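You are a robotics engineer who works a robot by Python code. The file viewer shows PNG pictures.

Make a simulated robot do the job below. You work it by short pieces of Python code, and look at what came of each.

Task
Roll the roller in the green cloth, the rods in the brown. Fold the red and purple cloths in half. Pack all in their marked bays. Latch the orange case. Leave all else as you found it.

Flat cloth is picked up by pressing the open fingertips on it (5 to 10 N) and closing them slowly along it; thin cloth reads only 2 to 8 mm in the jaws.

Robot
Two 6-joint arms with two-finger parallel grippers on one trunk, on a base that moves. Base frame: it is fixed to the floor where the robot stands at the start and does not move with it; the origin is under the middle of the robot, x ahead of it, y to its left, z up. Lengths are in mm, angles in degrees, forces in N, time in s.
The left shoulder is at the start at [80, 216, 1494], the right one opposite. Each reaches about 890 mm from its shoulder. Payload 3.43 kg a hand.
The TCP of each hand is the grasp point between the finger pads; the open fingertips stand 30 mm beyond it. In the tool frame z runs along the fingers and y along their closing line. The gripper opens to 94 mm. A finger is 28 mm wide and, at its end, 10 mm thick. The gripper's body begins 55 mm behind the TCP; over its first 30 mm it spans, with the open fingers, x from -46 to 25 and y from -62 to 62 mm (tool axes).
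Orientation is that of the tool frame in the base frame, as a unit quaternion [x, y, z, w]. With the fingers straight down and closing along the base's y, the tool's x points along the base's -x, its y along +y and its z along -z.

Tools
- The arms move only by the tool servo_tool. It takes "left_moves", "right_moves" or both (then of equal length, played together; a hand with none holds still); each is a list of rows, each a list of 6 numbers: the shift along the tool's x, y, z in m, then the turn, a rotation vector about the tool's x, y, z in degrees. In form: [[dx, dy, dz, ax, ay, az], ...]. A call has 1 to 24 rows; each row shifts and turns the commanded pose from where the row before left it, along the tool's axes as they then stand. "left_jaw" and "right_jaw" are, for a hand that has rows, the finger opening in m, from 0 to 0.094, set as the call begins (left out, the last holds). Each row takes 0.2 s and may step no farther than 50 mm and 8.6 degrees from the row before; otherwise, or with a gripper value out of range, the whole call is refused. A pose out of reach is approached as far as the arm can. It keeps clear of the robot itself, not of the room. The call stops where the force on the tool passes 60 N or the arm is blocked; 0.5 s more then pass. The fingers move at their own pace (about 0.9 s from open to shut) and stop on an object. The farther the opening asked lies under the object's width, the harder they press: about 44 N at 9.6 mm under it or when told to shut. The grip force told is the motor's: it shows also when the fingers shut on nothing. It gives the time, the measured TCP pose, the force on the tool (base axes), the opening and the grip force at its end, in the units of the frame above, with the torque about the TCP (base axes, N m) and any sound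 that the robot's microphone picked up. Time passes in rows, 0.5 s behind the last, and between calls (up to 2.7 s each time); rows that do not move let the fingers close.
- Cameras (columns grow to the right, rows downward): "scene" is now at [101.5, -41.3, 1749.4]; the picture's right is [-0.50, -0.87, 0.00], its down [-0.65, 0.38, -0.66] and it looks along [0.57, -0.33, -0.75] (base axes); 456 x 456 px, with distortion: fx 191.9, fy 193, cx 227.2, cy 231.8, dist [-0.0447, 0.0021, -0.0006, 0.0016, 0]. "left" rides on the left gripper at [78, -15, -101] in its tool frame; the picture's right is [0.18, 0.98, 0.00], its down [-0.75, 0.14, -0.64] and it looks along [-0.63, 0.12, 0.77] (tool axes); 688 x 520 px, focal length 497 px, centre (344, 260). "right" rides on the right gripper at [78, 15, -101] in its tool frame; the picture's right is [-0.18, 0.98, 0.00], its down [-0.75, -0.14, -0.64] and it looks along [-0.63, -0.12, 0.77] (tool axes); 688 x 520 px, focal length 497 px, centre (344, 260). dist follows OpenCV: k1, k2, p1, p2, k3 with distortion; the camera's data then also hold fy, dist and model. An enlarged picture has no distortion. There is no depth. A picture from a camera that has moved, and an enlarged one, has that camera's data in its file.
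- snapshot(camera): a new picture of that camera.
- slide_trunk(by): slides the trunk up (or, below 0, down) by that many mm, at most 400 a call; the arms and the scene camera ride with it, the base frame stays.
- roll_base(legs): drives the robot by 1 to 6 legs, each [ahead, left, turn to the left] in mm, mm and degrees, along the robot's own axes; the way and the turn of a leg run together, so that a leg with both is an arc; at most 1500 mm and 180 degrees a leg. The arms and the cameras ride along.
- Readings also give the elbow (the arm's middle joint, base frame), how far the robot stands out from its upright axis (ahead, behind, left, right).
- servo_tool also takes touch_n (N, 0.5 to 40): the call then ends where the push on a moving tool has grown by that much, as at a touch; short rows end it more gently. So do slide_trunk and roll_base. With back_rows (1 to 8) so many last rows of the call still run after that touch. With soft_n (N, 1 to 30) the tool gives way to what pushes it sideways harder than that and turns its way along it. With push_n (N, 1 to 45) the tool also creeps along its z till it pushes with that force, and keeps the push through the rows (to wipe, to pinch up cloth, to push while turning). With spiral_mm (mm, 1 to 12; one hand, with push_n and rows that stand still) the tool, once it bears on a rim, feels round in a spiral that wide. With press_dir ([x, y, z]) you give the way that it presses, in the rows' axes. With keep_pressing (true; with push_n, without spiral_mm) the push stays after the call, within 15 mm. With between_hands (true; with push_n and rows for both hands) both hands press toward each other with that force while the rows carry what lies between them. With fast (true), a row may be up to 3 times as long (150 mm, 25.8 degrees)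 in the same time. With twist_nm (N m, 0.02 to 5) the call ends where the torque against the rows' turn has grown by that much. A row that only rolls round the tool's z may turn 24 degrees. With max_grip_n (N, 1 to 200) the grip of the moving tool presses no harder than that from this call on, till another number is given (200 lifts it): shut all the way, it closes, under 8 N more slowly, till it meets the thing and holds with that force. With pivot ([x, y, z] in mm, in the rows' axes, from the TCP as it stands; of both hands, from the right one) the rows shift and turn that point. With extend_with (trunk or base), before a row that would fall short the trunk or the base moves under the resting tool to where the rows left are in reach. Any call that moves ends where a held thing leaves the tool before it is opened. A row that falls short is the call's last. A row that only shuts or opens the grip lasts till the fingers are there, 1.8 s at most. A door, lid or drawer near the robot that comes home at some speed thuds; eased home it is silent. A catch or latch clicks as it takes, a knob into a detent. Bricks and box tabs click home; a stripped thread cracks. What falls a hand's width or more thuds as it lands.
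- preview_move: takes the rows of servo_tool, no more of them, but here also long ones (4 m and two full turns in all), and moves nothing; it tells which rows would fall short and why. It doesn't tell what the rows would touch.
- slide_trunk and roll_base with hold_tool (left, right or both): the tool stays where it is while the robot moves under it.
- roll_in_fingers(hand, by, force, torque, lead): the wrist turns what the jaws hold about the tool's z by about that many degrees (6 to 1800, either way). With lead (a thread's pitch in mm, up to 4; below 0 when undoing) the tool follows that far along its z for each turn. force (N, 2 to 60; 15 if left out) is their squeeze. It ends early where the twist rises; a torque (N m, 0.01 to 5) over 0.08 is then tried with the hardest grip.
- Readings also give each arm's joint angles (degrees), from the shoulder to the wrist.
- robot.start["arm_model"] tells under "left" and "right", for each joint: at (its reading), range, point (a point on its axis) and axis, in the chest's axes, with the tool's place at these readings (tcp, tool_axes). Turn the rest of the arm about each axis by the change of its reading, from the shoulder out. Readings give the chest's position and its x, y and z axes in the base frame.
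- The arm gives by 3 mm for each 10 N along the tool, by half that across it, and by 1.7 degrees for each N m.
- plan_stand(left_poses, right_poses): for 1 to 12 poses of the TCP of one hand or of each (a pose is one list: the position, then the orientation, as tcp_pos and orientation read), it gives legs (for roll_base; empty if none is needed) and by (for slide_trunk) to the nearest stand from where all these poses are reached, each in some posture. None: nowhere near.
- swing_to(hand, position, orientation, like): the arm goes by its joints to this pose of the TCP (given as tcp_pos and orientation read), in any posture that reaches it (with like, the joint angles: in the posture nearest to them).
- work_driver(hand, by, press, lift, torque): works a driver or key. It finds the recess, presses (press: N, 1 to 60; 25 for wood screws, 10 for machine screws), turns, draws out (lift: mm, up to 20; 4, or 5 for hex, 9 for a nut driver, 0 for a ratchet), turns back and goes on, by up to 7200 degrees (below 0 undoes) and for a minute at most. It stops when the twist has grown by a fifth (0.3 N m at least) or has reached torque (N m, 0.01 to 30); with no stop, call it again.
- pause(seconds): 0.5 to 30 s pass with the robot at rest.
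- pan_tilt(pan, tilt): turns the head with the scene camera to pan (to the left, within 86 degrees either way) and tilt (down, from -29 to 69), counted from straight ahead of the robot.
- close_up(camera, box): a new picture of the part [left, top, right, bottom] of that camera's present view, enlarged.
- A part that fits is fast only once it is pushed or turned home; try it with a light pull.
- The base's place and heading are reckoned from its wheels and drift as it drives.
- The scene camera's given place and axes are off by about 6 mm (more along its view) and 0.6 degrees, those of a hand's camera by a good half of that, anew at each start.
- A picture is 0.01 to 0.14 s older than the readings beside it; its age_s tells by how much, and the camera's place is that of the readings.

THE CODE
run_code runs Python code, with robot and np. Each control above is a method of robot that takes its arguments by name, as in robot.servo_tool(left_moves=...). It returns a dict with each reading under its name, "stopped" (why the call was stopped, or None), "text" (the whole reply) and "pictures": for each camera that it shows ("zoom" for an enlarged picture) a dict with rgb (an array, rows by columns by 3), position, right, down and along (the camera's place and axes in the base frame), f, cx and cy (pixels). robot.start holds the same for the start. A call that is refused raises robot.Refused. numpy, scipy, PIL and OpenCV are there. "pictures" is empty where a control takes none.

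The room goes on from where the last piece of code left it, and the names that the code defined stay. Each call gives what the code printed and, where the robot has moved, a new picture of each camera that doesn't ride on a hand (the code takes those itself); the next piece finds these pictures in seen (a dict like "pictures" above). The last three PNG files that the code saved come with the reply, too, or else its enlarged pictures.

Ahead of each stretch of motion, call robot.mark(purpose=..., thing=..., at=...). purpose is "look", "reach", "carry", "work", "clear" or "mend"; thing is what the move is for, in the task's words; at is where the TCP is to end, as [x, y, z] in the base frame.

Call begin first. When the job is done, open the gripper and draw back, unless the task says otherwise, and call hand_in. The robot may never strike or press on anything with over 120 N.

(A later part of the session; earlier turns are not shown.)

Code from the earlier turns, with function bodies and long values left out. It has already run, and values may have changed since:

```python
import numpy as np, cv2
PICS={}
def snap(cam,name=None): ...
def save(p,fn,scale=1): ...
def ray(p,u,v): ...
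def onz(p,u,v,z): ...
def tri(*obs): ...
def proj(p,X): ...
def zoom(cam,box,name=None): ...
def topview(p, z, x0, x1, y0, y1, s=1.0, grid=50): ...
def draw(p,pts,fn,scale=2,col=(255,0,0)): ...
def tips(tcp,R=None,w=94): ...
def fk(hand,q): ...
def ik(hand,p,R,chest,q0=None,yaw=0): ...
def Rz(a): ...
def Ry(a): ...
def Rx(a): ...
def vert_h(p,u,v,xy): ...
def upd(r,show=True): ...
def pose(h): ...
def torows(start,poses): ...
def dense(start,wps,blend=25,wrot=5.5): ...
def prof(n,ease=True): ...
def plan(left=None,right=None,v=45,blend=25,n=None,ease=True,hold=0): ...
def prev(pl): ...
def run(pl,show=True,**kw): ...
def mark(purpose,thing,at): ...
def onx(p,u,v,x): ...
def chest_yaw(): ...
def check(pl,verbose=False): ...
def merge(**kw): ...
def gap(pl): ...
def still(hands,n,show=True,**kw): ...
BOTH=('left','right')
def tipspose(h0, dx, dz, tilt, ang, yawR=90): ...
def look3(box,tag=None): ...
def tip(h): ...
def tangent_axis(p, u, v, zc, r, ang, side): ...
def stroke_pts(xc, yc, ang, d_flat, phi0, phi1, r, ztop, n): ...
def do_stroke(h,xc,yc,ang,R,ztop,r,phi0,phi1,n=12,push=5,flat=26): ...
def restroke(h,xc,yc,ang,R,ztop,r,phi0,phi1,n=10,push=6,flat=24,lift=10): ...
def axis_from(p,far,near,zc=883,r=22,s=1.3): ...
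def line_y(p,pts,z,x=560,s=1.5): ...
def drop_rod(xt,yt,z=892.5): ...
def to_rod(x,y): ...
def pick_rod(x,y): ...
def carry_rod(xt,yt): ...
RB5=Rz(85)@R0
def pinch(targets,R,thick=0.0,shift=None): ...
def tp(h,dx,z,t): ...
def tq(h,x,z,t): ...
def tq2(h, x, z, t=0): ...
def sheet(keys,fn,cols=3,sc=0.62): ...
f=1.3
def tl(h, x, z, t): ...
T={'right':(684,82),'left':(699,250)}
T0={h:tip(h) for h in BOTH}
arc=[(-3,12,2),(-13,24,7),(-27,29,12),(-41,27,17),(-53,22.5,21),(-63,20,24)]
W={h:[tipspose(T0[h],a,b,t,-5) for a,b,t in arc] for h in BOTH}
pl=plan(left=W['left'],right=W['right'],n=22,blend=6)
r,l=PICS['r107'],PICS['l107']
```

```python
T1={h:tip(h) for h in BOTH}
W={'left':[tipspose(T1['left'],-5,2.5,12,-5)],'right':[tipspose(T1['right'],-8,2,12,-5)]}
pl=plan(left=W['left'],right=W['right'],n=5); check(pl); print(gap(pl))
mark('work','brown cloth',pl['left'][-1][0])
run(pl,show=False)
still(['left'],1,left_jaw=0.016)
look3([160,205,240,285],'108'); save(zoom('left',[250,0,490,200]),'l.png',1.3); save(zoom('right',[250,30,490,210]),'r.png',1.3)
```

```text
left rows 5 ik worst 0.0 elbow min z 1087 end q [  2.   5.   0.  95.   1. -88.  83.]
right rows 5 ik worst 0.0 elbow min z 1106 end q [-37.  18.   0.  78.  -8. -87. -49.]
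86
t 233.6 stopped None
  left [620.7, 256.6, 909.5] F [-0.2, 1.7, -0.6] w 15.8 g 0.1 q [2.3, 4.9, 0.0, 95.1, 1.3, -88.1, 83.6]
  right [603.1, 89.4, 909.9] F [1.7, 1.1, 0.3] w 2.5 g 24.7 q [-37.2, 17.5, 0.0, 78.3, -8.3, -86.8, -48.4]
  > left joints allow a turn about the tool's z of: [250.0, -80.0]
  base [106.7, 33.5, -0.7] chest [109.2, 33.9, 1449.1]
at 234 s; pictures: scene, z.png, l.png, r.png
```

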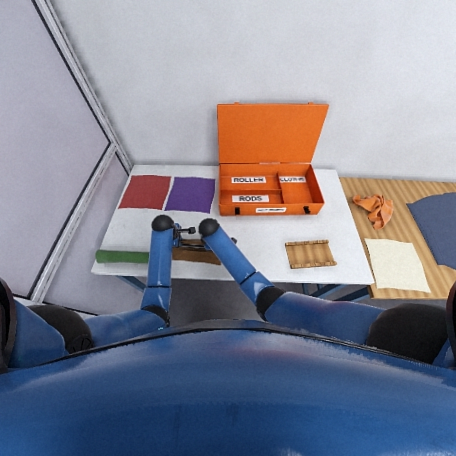

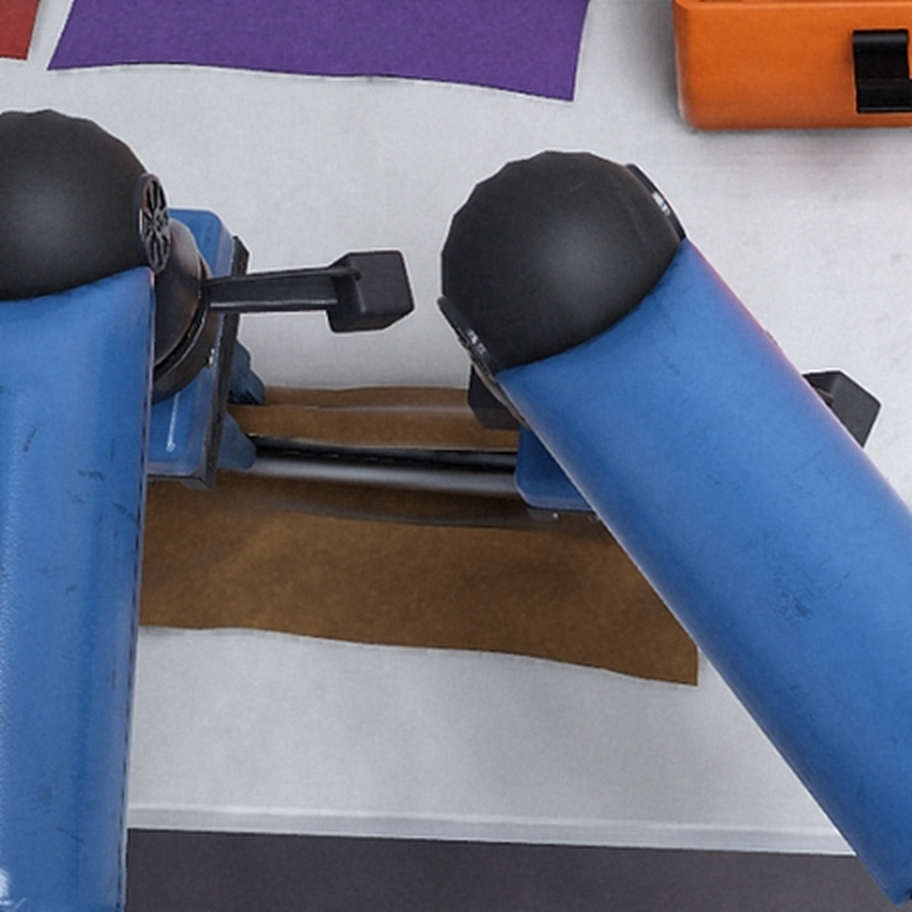

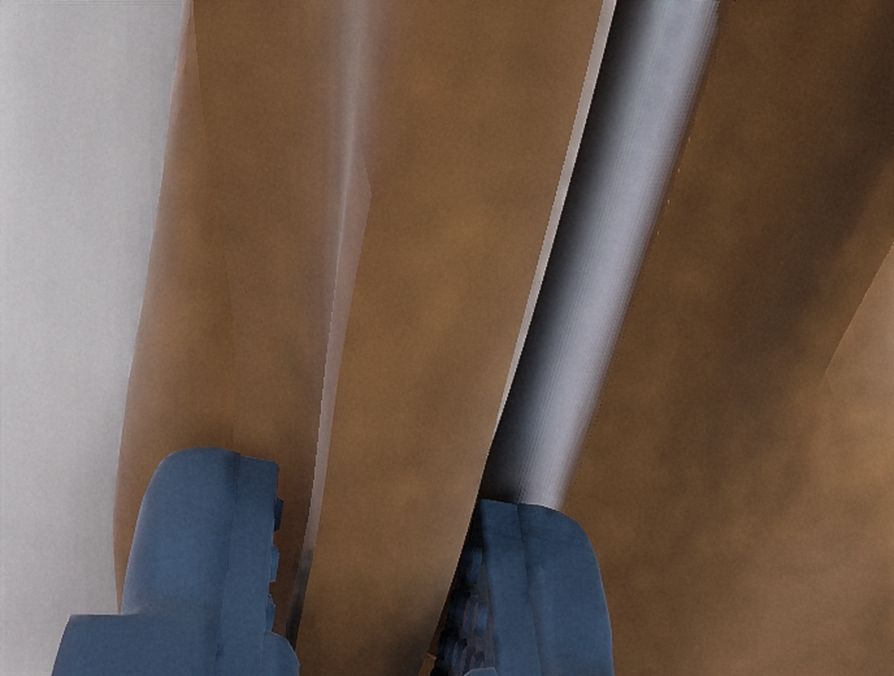

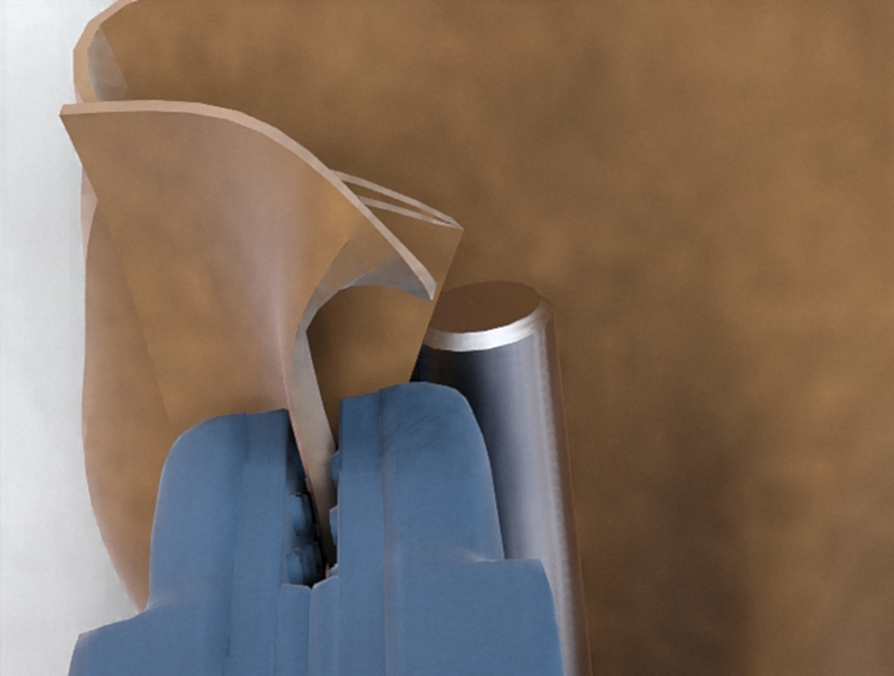

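```python
zl=zoom('left',[250,0,490,200],'zl108'); zs=zoom('scene',[178,234,208,252],'zs108'); save(zs,'a.png',2)
print(zl['position'],zs['position'])
for nm,(u,v) in dict(far=(170,150),hem=(208,150),ridge=(348,150),front=(575,150),Nnear=(680,150)).items():
    print(nm,[onz(zl,u/f,v/f,zz).round(1) for zz in (867.5,876,886)])
save(topview(zs,875,580,680,130,270,7,10),'t.png')
```

```text
[ 607.2  179.6 1010.8] [ 208.8   32.8 1689.7]
far [array([649.2, 222.4, 867.5]), array([646.7, 219.8, 876. ]), array([643.8, 216.8, 886. ])]
hem [array([645.9, 221.8, 867.5]), array([643.6, 219.3, 876. ]), array([640.9, 216.4, 886. ])]
ridge [array([634. , 220. , 867.5]), array([632.4, 217.6, 876. ]), array([630.5, 214.7, 886. ])]
front [array([615.5, 217. , 867.5]), array([615. , 214.8, 876. ]), array([614.4, 212.2, 886. ])]
Nnear [array([607.3, 215.7, 867.5]), array([607.3, 213.6, 876. ]), array([607.3, 211.1, 886. ])]
at 234 s; pictures: a.png, t.png
```

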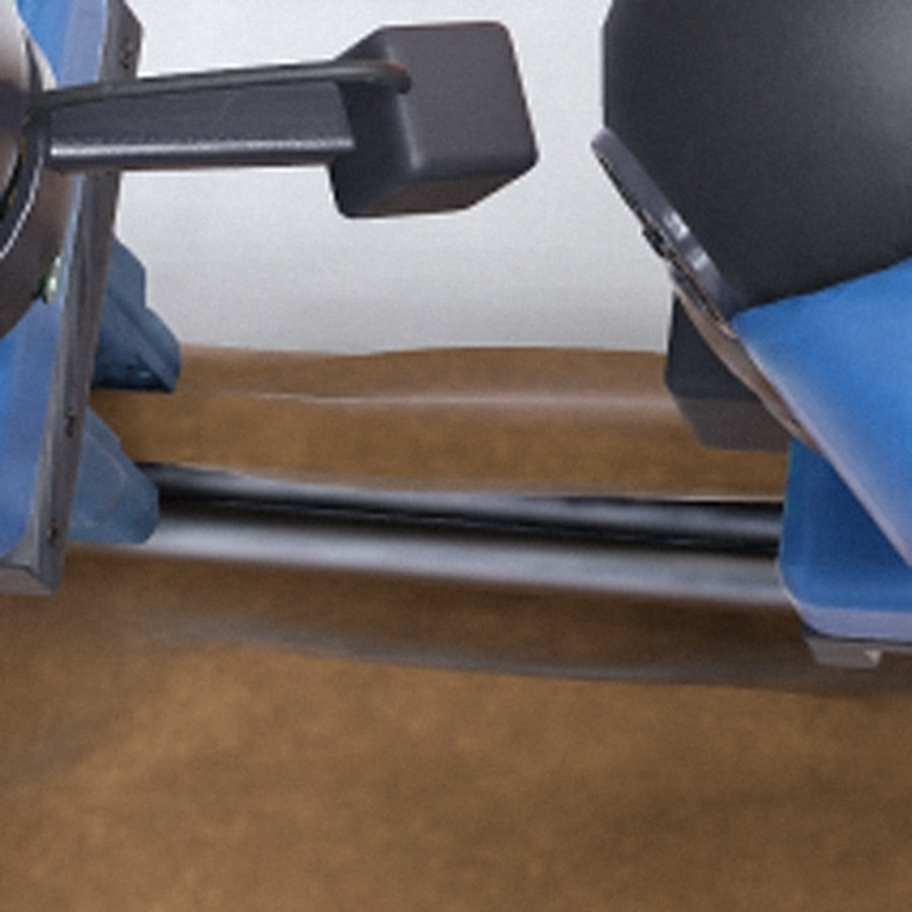

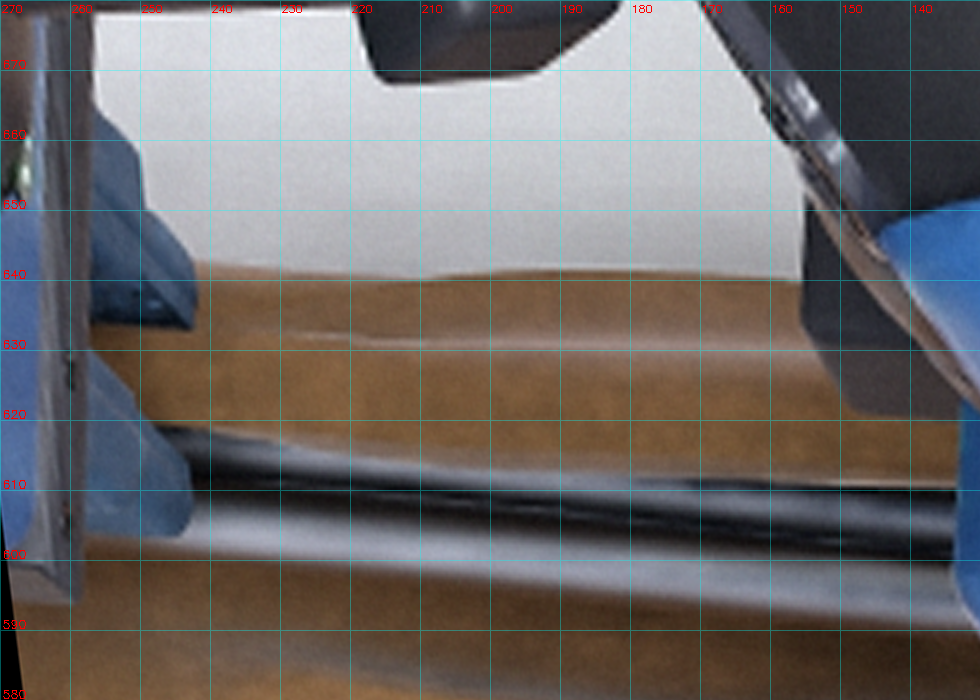

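```python
tl_=tip('left'); print(tl_)
mark('reach','brown cloth',[629,255,907.5])
run(plan(left=[tipspose([628.5,255,881],0,0,4,-5)],n=2),left_jaw=0.023,show=False)
run(plan(left=[tipspose([628.5,255,877.0],0,0,1,-5)],n=2))
save(zoom('left',[250,0,490,200]),'a.png',1.3)
mark('work','brown cloth',[629,255,907])
still(['left'],2,left_jaw=0.0,max_grip_n=30)
save(zoom('left',[250,0,490,200]),'l.png',1.3); save(zoom('scene',[160,205,240,285]),'z.png',2)
```

```text
[626.9 256.1 880.1]
t 235.5 stopped None
  left [628.7, 254.2, 906.5] F [-0.9, 1.1, 0.8] w 22.9 g 0.1 q [1.3, 12.3, 0.0, 85.9, -0.1, -97.0, 84.4]
  right [603.2, 89.5, 909.9] F [1.9, 0.9, 0.2] w 2.5 g 24.5 q [-37.2, 17.5, 0.0, 78.3, -8.3, -86.8, -48.4]
  > left joints allow a turn about the tool's z of: [250.0, -80.0]
  base [106.7, 33.5, -0.7] chest [109.6, 33.9, 1449.1]
t 237.2 stopped None
  left [628.4, 254.5, 906.8] F [-0.2, 0.5, 1.0] w 8.4 g 24.3 q [1.3, 12.3, 0.0, 85.9, -0.1, -97.2, 84.5]
  right [602.9, 89.6, 910.0] F [1.8, 1.1, 0.2] w 2.5 g 24.6 q [-37.2, 17.5, 0.0, 78.3, -8.3, -86.8, -48.4]
  > left joints allow a turn about the tool's z of: [250.0, -80.0]
  base [106.7, 33.5, -0.7] chest [109.2, 34.0, 1449.1]
at 237 s; pictures: scene, a.png, l.png, z.png
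```

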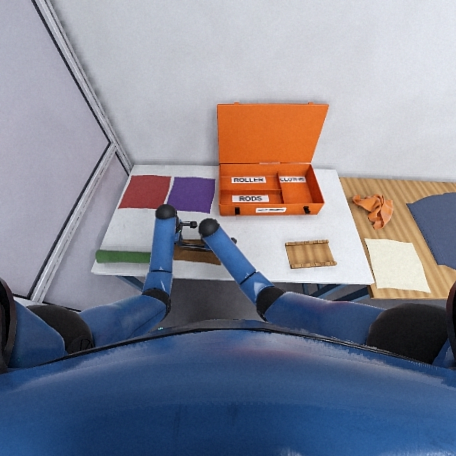

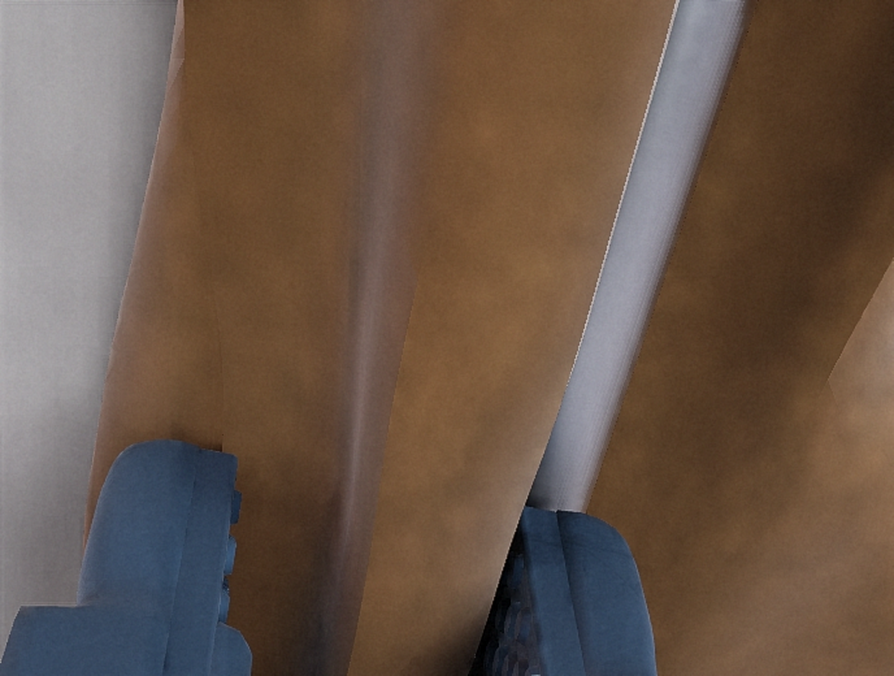

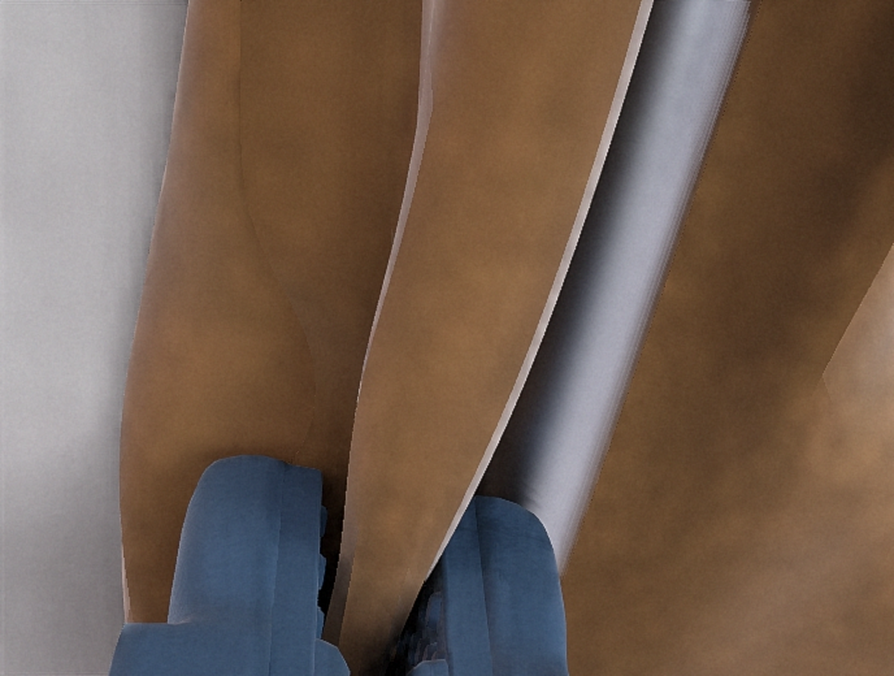

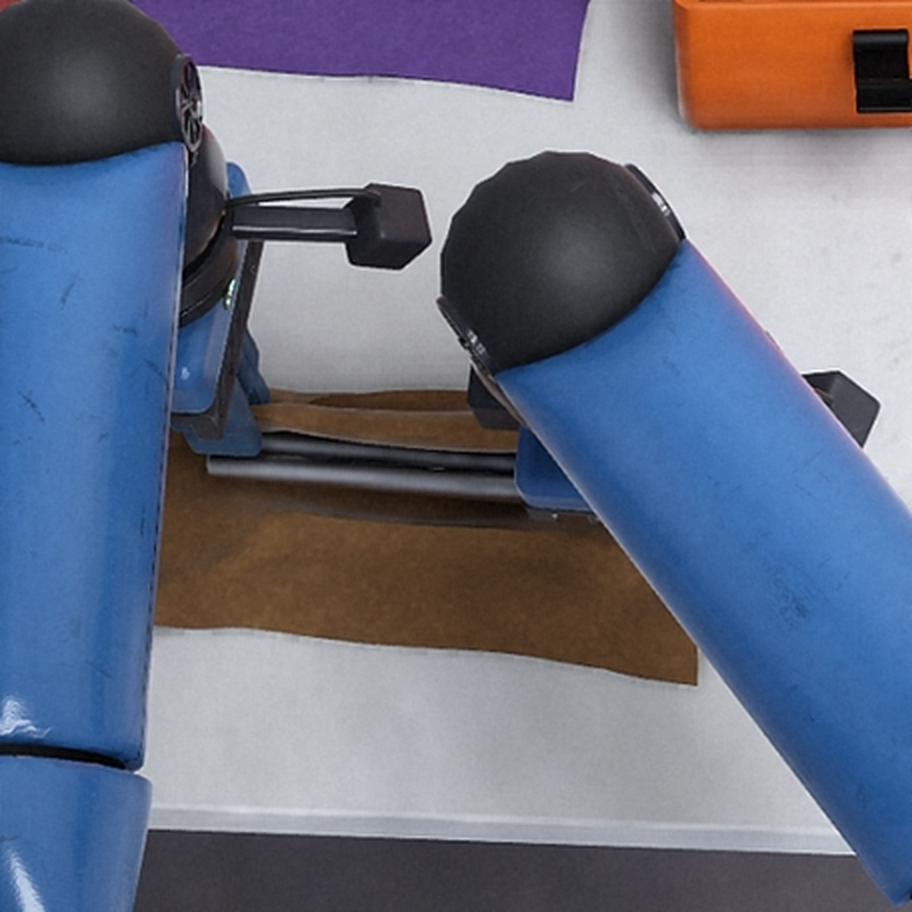

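```python
W={'left':[tipspose([624,255,881],0,0,5,-5),tipspose([601,257,881],0,0,18,-5)],'right':[tipspose([606,88.6,882],0,0,13,-5),tipspose([585,90,881],0,0,18,-5)]}
pl=plan(left=W['left'],right=W['right'],n=13,blend=4); check(pl); print(gap(pl))
mark('work','brown cloth',pl['right'][-1][0])
run(pl)
look3([160,205,240,285],'109'); save(zoom('left',[220,0,500,220]),'l.png',1.3); save(zoom('right',[220,0,500,220]),'r.png',1.3)
```

```text
left rows 13 ik worst 0.0 elbow min z 1085 end q [  3.  -3.   0. 103.   2. -82.  83.]
right rows 13 ik worst 0.0 elbow min z 1102 end q [-41.  12.   0.  86. -13. -84. -45.]
86
t 240.4 stopped None
  left [592.7, 257.5, 908.9] F [-0.8, 0.0, -0.7] w 7.3 g 26.3 q [3.1, -2.8, 0.0, 102.8, 2.4, -82.3, 82.2]
  right [576.2, 90.7, 909.0] F [2.2, 0.0, 3.6] w 2.5 g 24.7 q [-41.2, 11.7, 0.0, 85.4, -12.8, -84.6, -44.7]
  > left joints allow a turn about the tool's z of: [250.0, -90.0]
  > right joints allow a turn about the tool's z of: [210.0, -120.0]
  base [106.7, 33.5, -0.7] chest [109.5, 34.0, 1449.1]
at 240 s; pictures: scene, z.png, l.png, r.png
```

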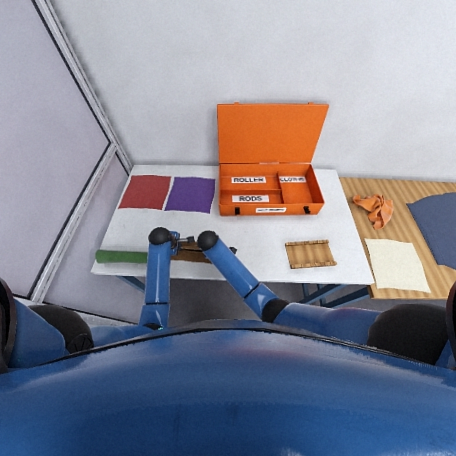

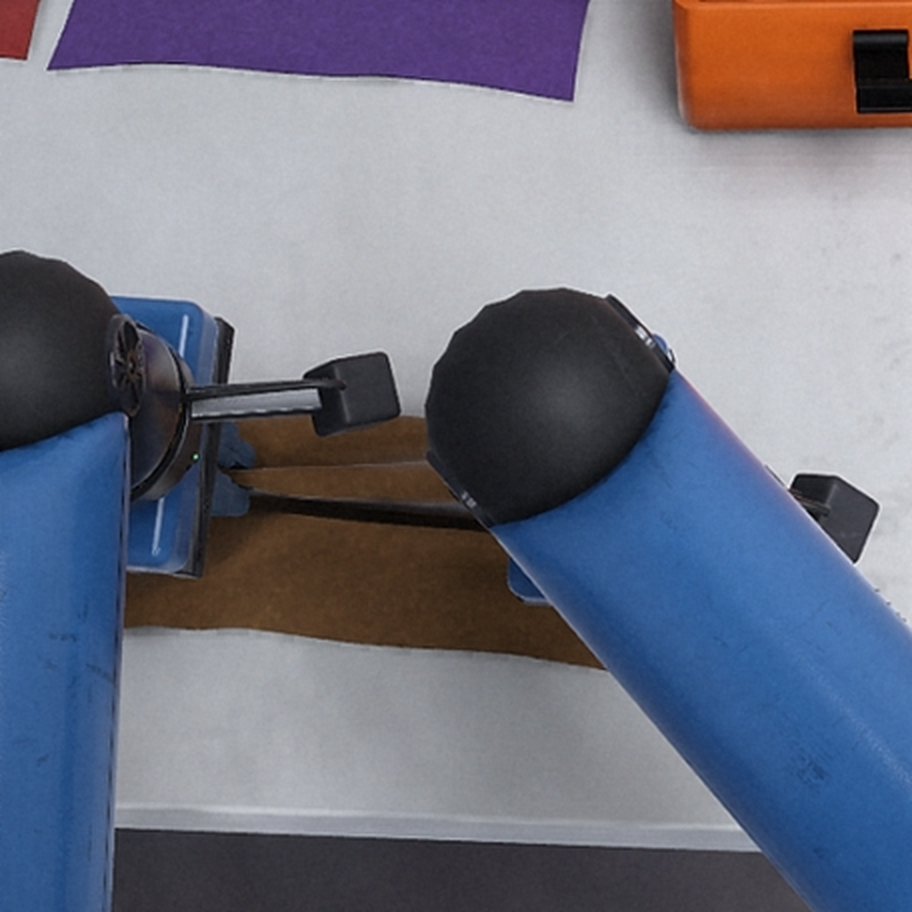

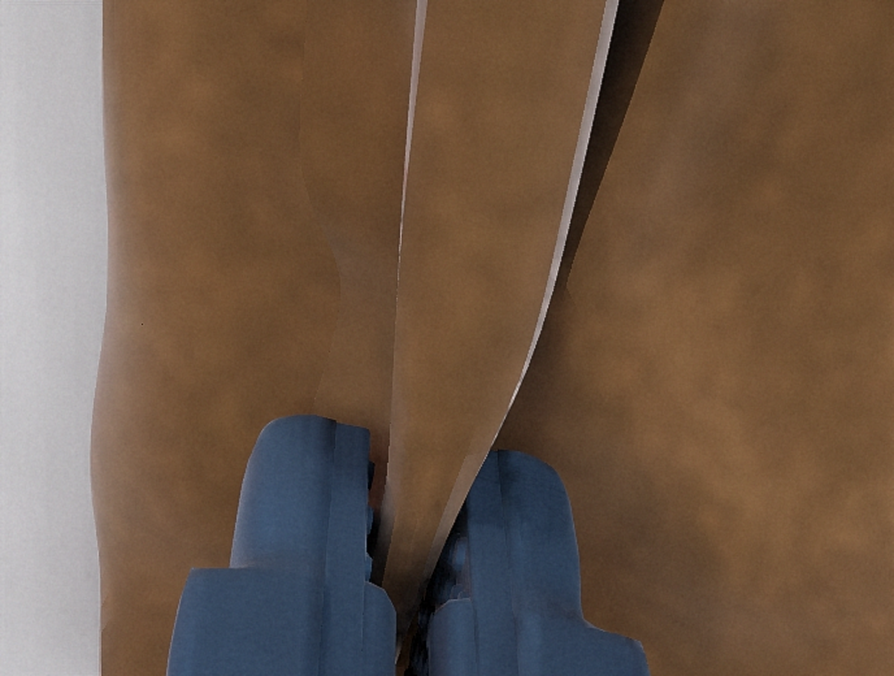

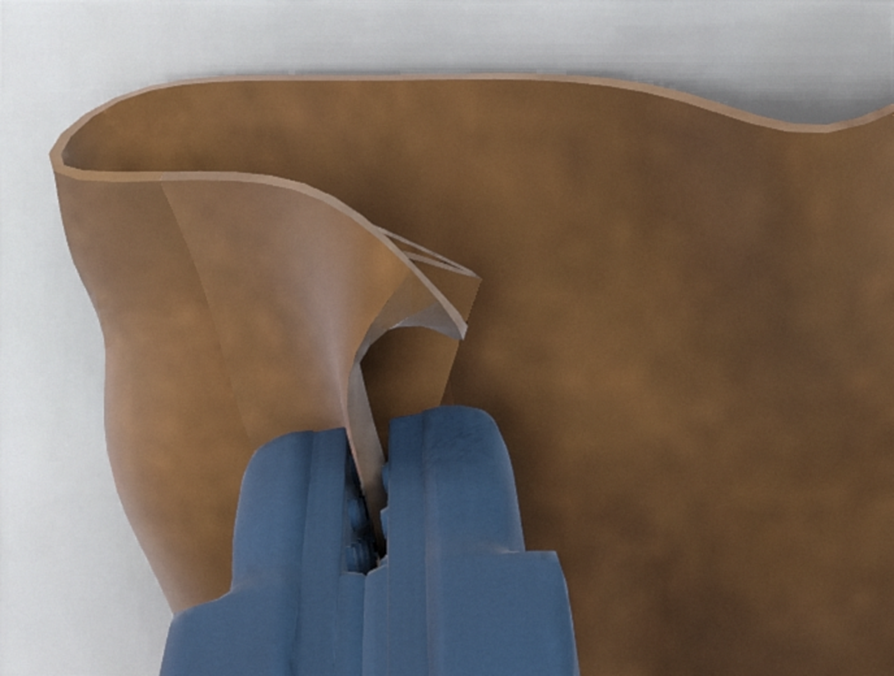

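```python
zl=zoom('left',[220,0,500,220],'zl109'); zr=zoom('right',[220,0,500,220],'zr109')
print('L',{nm:onz(zl,u/f,v/f,zz).round(1) for nm,(u,v,zz) in dict(far=(105,100,869),far2=(92,450,869),hem=(302,100,876),ridge=(412,100,885),front=(595,100,880),wr=(628,100,868)).items()})
print('R',{nm:onz(zr,u/f,v/f,zz).round(1) for nm,(u,v,zz) in dict(far=(52,155,868),far2=(105,400,868),far3=(175,615,868),hem=(162,182,876),A=(465,335,888),B=(480,278,878)).items()})
print([tip(h) for h in BOTH])
save(PICS['r109'],'r.png',1.3); save(PICS['l109'],'l.png',1.3); save(zoom('scene',[172,236,202,256]),'z.png',2)
```

```text
L {'far': array([638. , 221.9, 869. ]), 'far2': array([640.4, 258.5, 869. ]), 'hem': array([615.7, 216.8, 876. ]), 'ridge': array([603.3, 212.9, 885. ]), 'front': array([589.7, 211.7, 880. ]), 'wr': array([588.9, 214. , 868. ])}
R {'far': array([614.6,  48.2, 868. ]), 'far2': array([619.9,  73.5, 868. ]), 'far3': array([622.5, 101.4, 868. ]), 'hem': array([599.2,  50.4, 876. ]), 'A': array([569.8,  63.3, 888. ]), 'B': array([571.2,  62.6, 878. ])}
[array([601.9, 256.7, 880.4]), array([585.4,  89.8, 880.5])]
at 240 s; pictures: r.png, l.png, z.png
```

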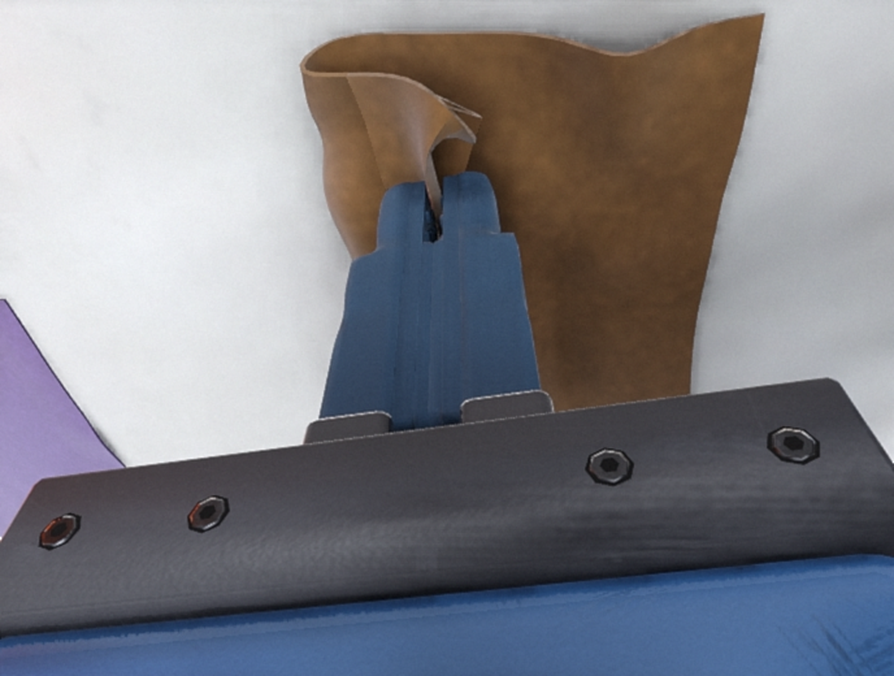

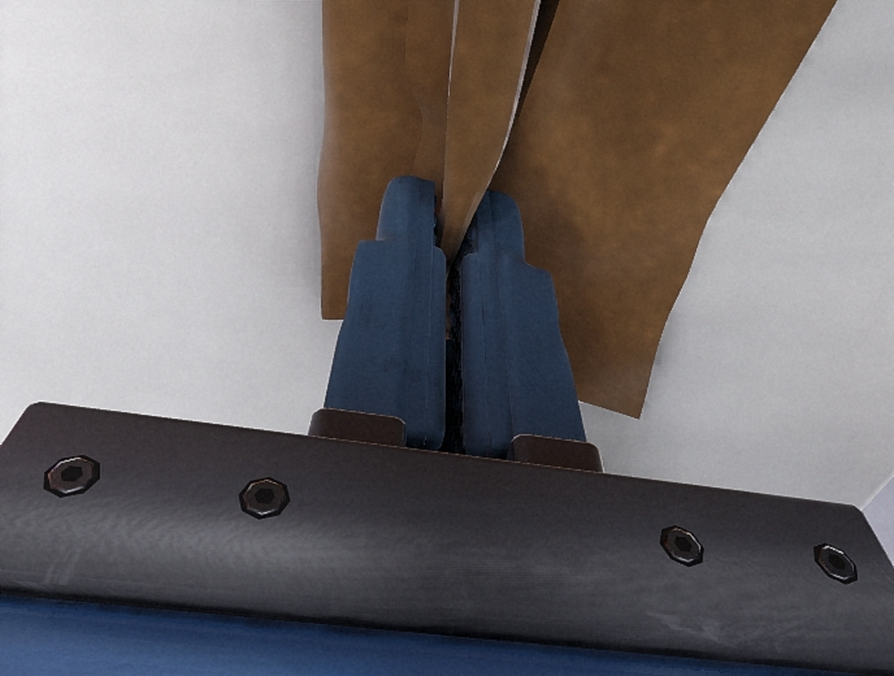

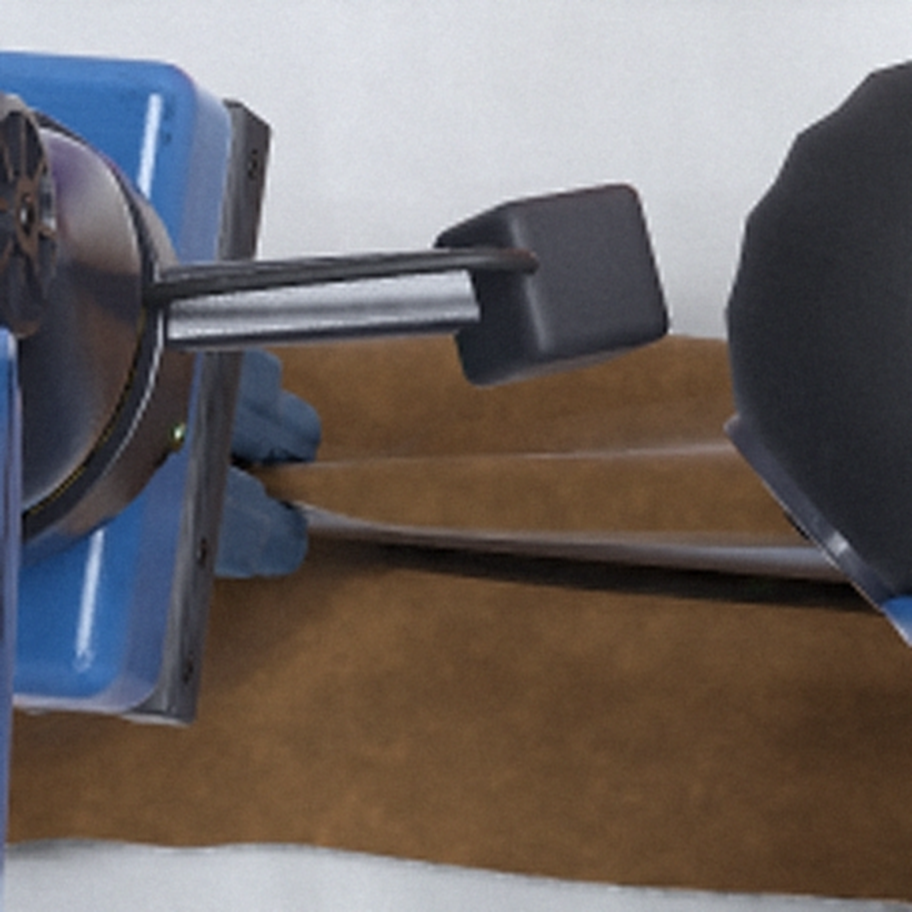

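```python
T1={h:tip(h) for h in BOTH}
mark('work','brown cloth',pose('right')[0]+[0,0,-2])
W={h:[tipspose(T1[h],0,-1,24,-6)] for h in BOTH}
run(plan(left=W['left'],right=W['right'],n=2),show=False)
mark('clear','brown cloth',[606,87,922])
W={h:[tipspose(T1[h],-1,6,20,-6),tipspose(T1[h],2,17,10,-6),tipspose(T1[h],20,19,0,-6)] for h in BOTH}
pl=plan(left=W['left'],right=W['right'],n=8,blend=4); pl=merge(left=(pl['left'],3),right=(pl['right'],3)); check(pl); print(gap(pl))
run(pl,left_jaw=0.020,right_jaw=0.016)
look3([160,205,240,285],'110')
```

```text
left rows 11 ik worst 0.0 elbow min z 1085 end q [   1.   12.    0.   90.   -0. -102.   83.]
right rows 11 ik worst 0.0 elbow min z 1097 end q [-33.  24.   0.  73.   0. -97. -51.]
86
t 244.6 stopped None
  left [622.0, 254.4, 929.6] F [-0.4, 1.9, -2.0] w 20.3 g 0.0 q [1.5, 12.0, 0.0, 90.4, 0.3, -102.3, 83.0]
  right [605.9, 87.5, 929.4] F [0.7, 0.9, 0.2] w 15.5 g 0.1 q [-33.5, 23.8, 0.0, 73.3, -0.2, -97.4, -51.4]
  > left joints allow a turn about the tool's z of: [250.0, -90.0]
  > right joints allow a turn about the tool's z of: [220.0, -120.0]
  base [106.7, 33.5, -0.7] chest [109.5, 34.0, 1449.1]
at 245 s; pictures: scene, r.png, l.png, z.png
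```

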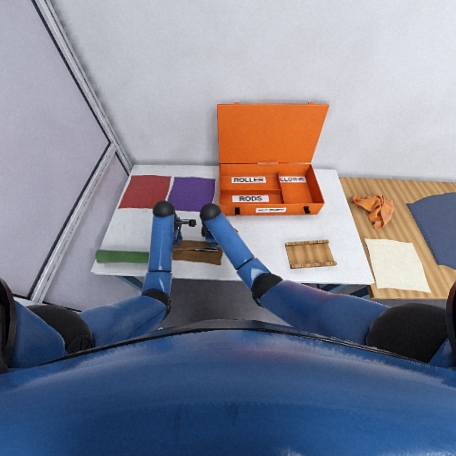

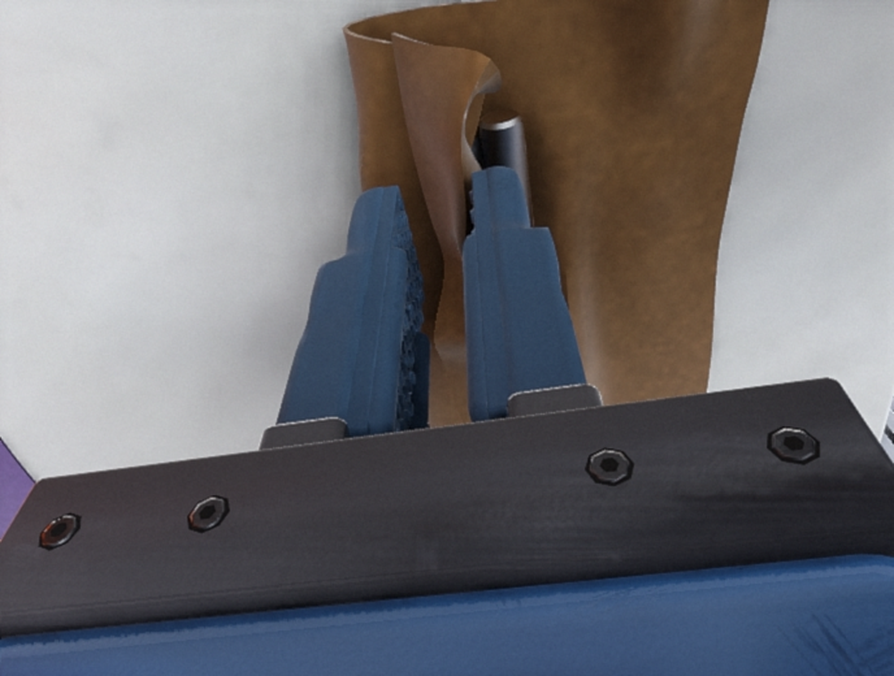

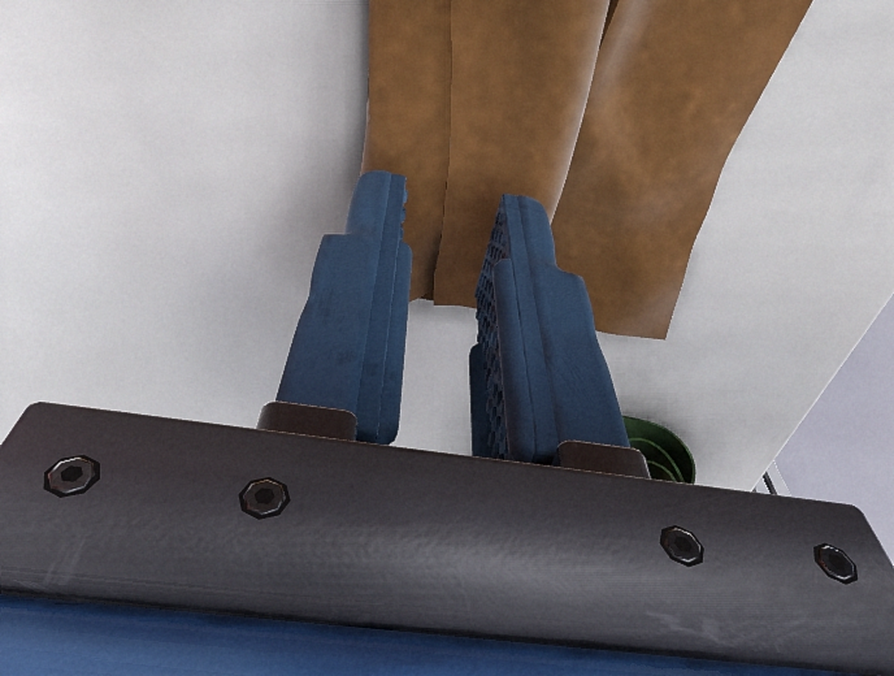

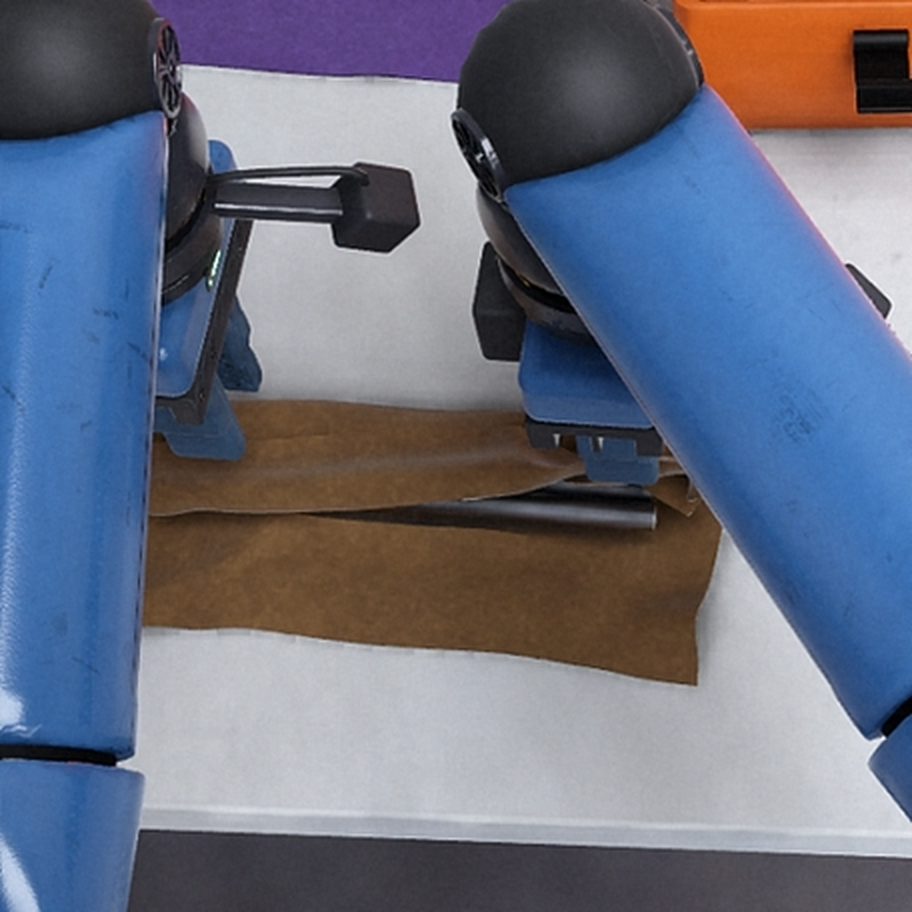

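```python
zr=zoom('right',[240,0,440,160],'zr110'); save(zr,'r.png',1.3)
zr2=zoom('right',[260,140,460,340],'zr110b'); save(zr2,'r2.png',1.3)
zs=zoom('scene',[196,236,228,256],'zs110'); save(zs,'z.png',2)
r,l=PICS['r110'],PICS['l110']
print('R',{nm:onz(r,u/f,v/f,zz).round(1) for nm,(u,v,zz) in dict(far=(345,28,868),far2=(360,180,868),hem=(393,35,878),hem2=(415,170,878),A=(500,75,875),N=(503,122,867.5),tail=(718,240,861.5)).items()})
print('L',{nm:onz(l,u/f,v/f,zz).round(1) for nm,(u,v,zz) in dict(far=(368,60,868),far2=(364,160,868),hem=(450,60,877),hem2=(440,260,877),A=(598,60,866),A2=(557,210,866),tail=(730,160,861.5),tail2=(666,338,861.5)).items()})
```

```text
R {'far': array([618. ,  42.9, 868. ]), 'far2': array([628.7,  79.9, 868. ]), 'hem': array([606.3,  45.3, 878. ]), 'hem2': array([611.6,  77.1, 878. ]), 'A': array([585.6,  61.4, 875. ]), 'N': array([587.6,  75.5, 867.5]), 'tail': array([533.6, 131.7, 861.5])}
L {'far': array([643.3, 225.3, 868. ]), 'far2': array([644.3, 250.9, 868. ]), 'hem': array([623.8, 221.1, 877. ]), 'hem2': array([622.3, 274.8, 877. ]), 'A': array([587.6, 221.5, 866. ]), 'A2': array([590. , 262.6, 866. ]), 'tail': array([544.2, 246. , 861.5]), 'tail2': array([543.1, 309.9, 861.5])}
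at 245 s; pictures: r.png, r2.png, z.png
```

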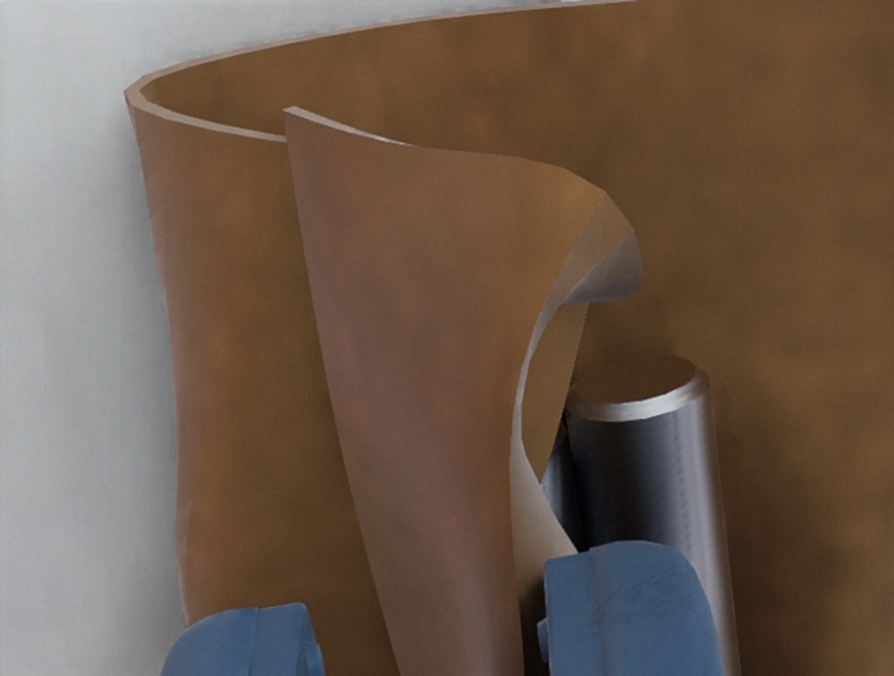

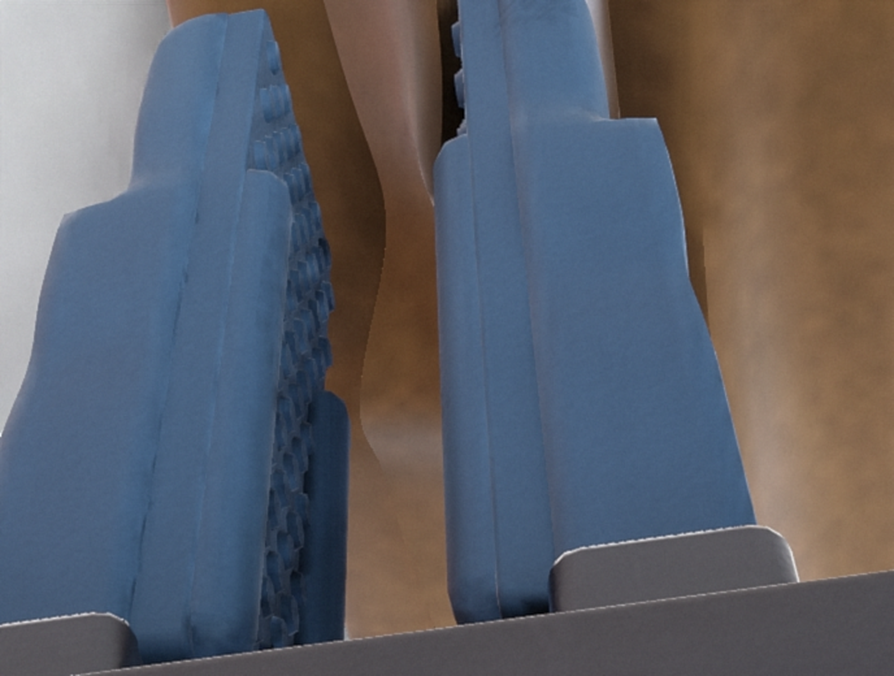

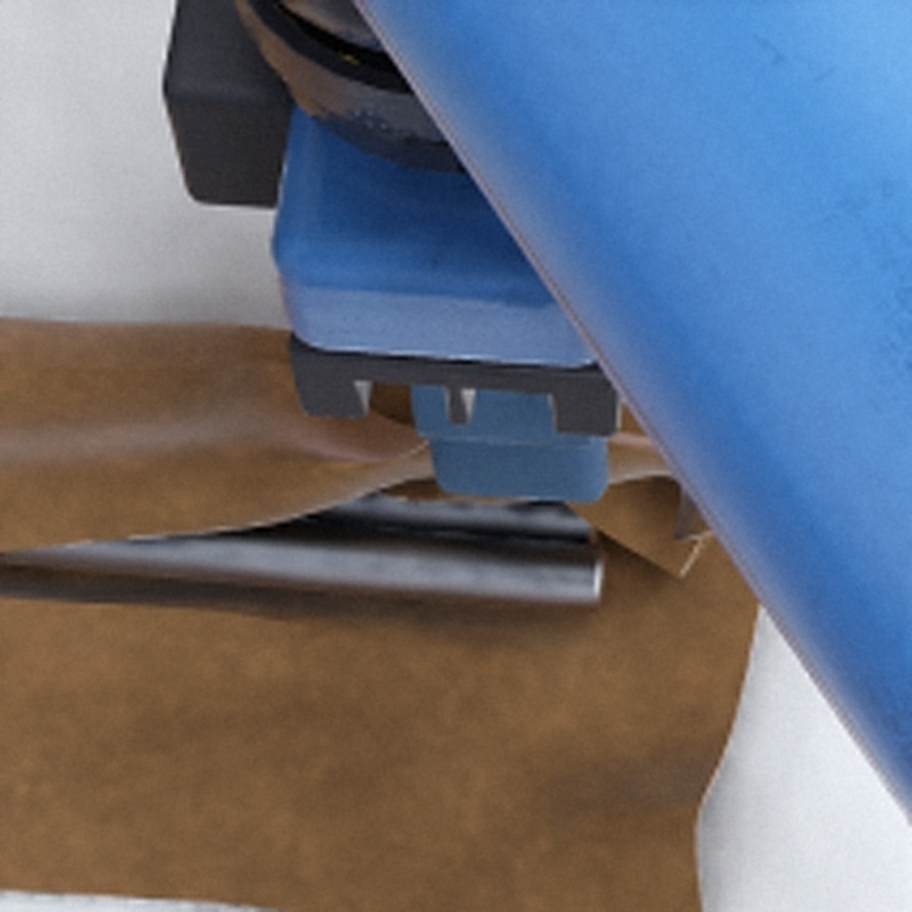

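```python
def fp(x,y,z,jaw,t=0,ang=-6):
    # pose with the far fingertip's inner edge at (x,y,z)
    p,R=tipspose([x,y,z],0,0,t,ang)
    yv=R[:,1]*np.sign(R[0,1])
    return (p-yv*jaw/2,R)
J=60
W={'right':[fp(620,90,897,J),fp(620,90,879.5,J)],'left':[fp(632,279,897,J),fp(630,279,871,J)]}
pl=plan(left=W['left'],right=W['right'],n=7,blend=6); check(pl); print(gap(pl))
mark('reach','brown cloth',pl['right'][-1][0])
run(pl,left_jaw=J/1000,right_jaw=J/1000)
look3([160,205,240,285],'111')
```

```text
left rows 7 ik worst 0.0 elbow min z 1096 end q [  5.   9.   0.  90.  -0. -98.  79.]
right rows 7 ik worst 0.0 elbow min z 1126 end q [-35.  22.   0.  73.   0. -94. -50.]
90
t 246.5 stopped None
  left [600.7, 282.6, 903.0] F [-0.9, 0.3, 4.7] w 60.2 g 0.1 q [5.6, 8.5, 0.0, 90.3, 0.4, -98.3, 78.9]
  right [589.8, 93.5, 909.2] F [0.5, 1.3, 0.7] w 60.4 g 0.1 q [-35.0, 21.7, 0.0, 72.7, 0.0, -94.3, -49.3]
  > left joints allow a turn about the tool's z of: [250.0, -90.0]
  > right joints allow a turn about the tool's z of: [220.0, -120.0]
  base [106.7, 33.5, -0.7] chest [108.6, 33.6, 1449.2]
at 247 s; pictures: scene, r.png, l.png, z.png
```

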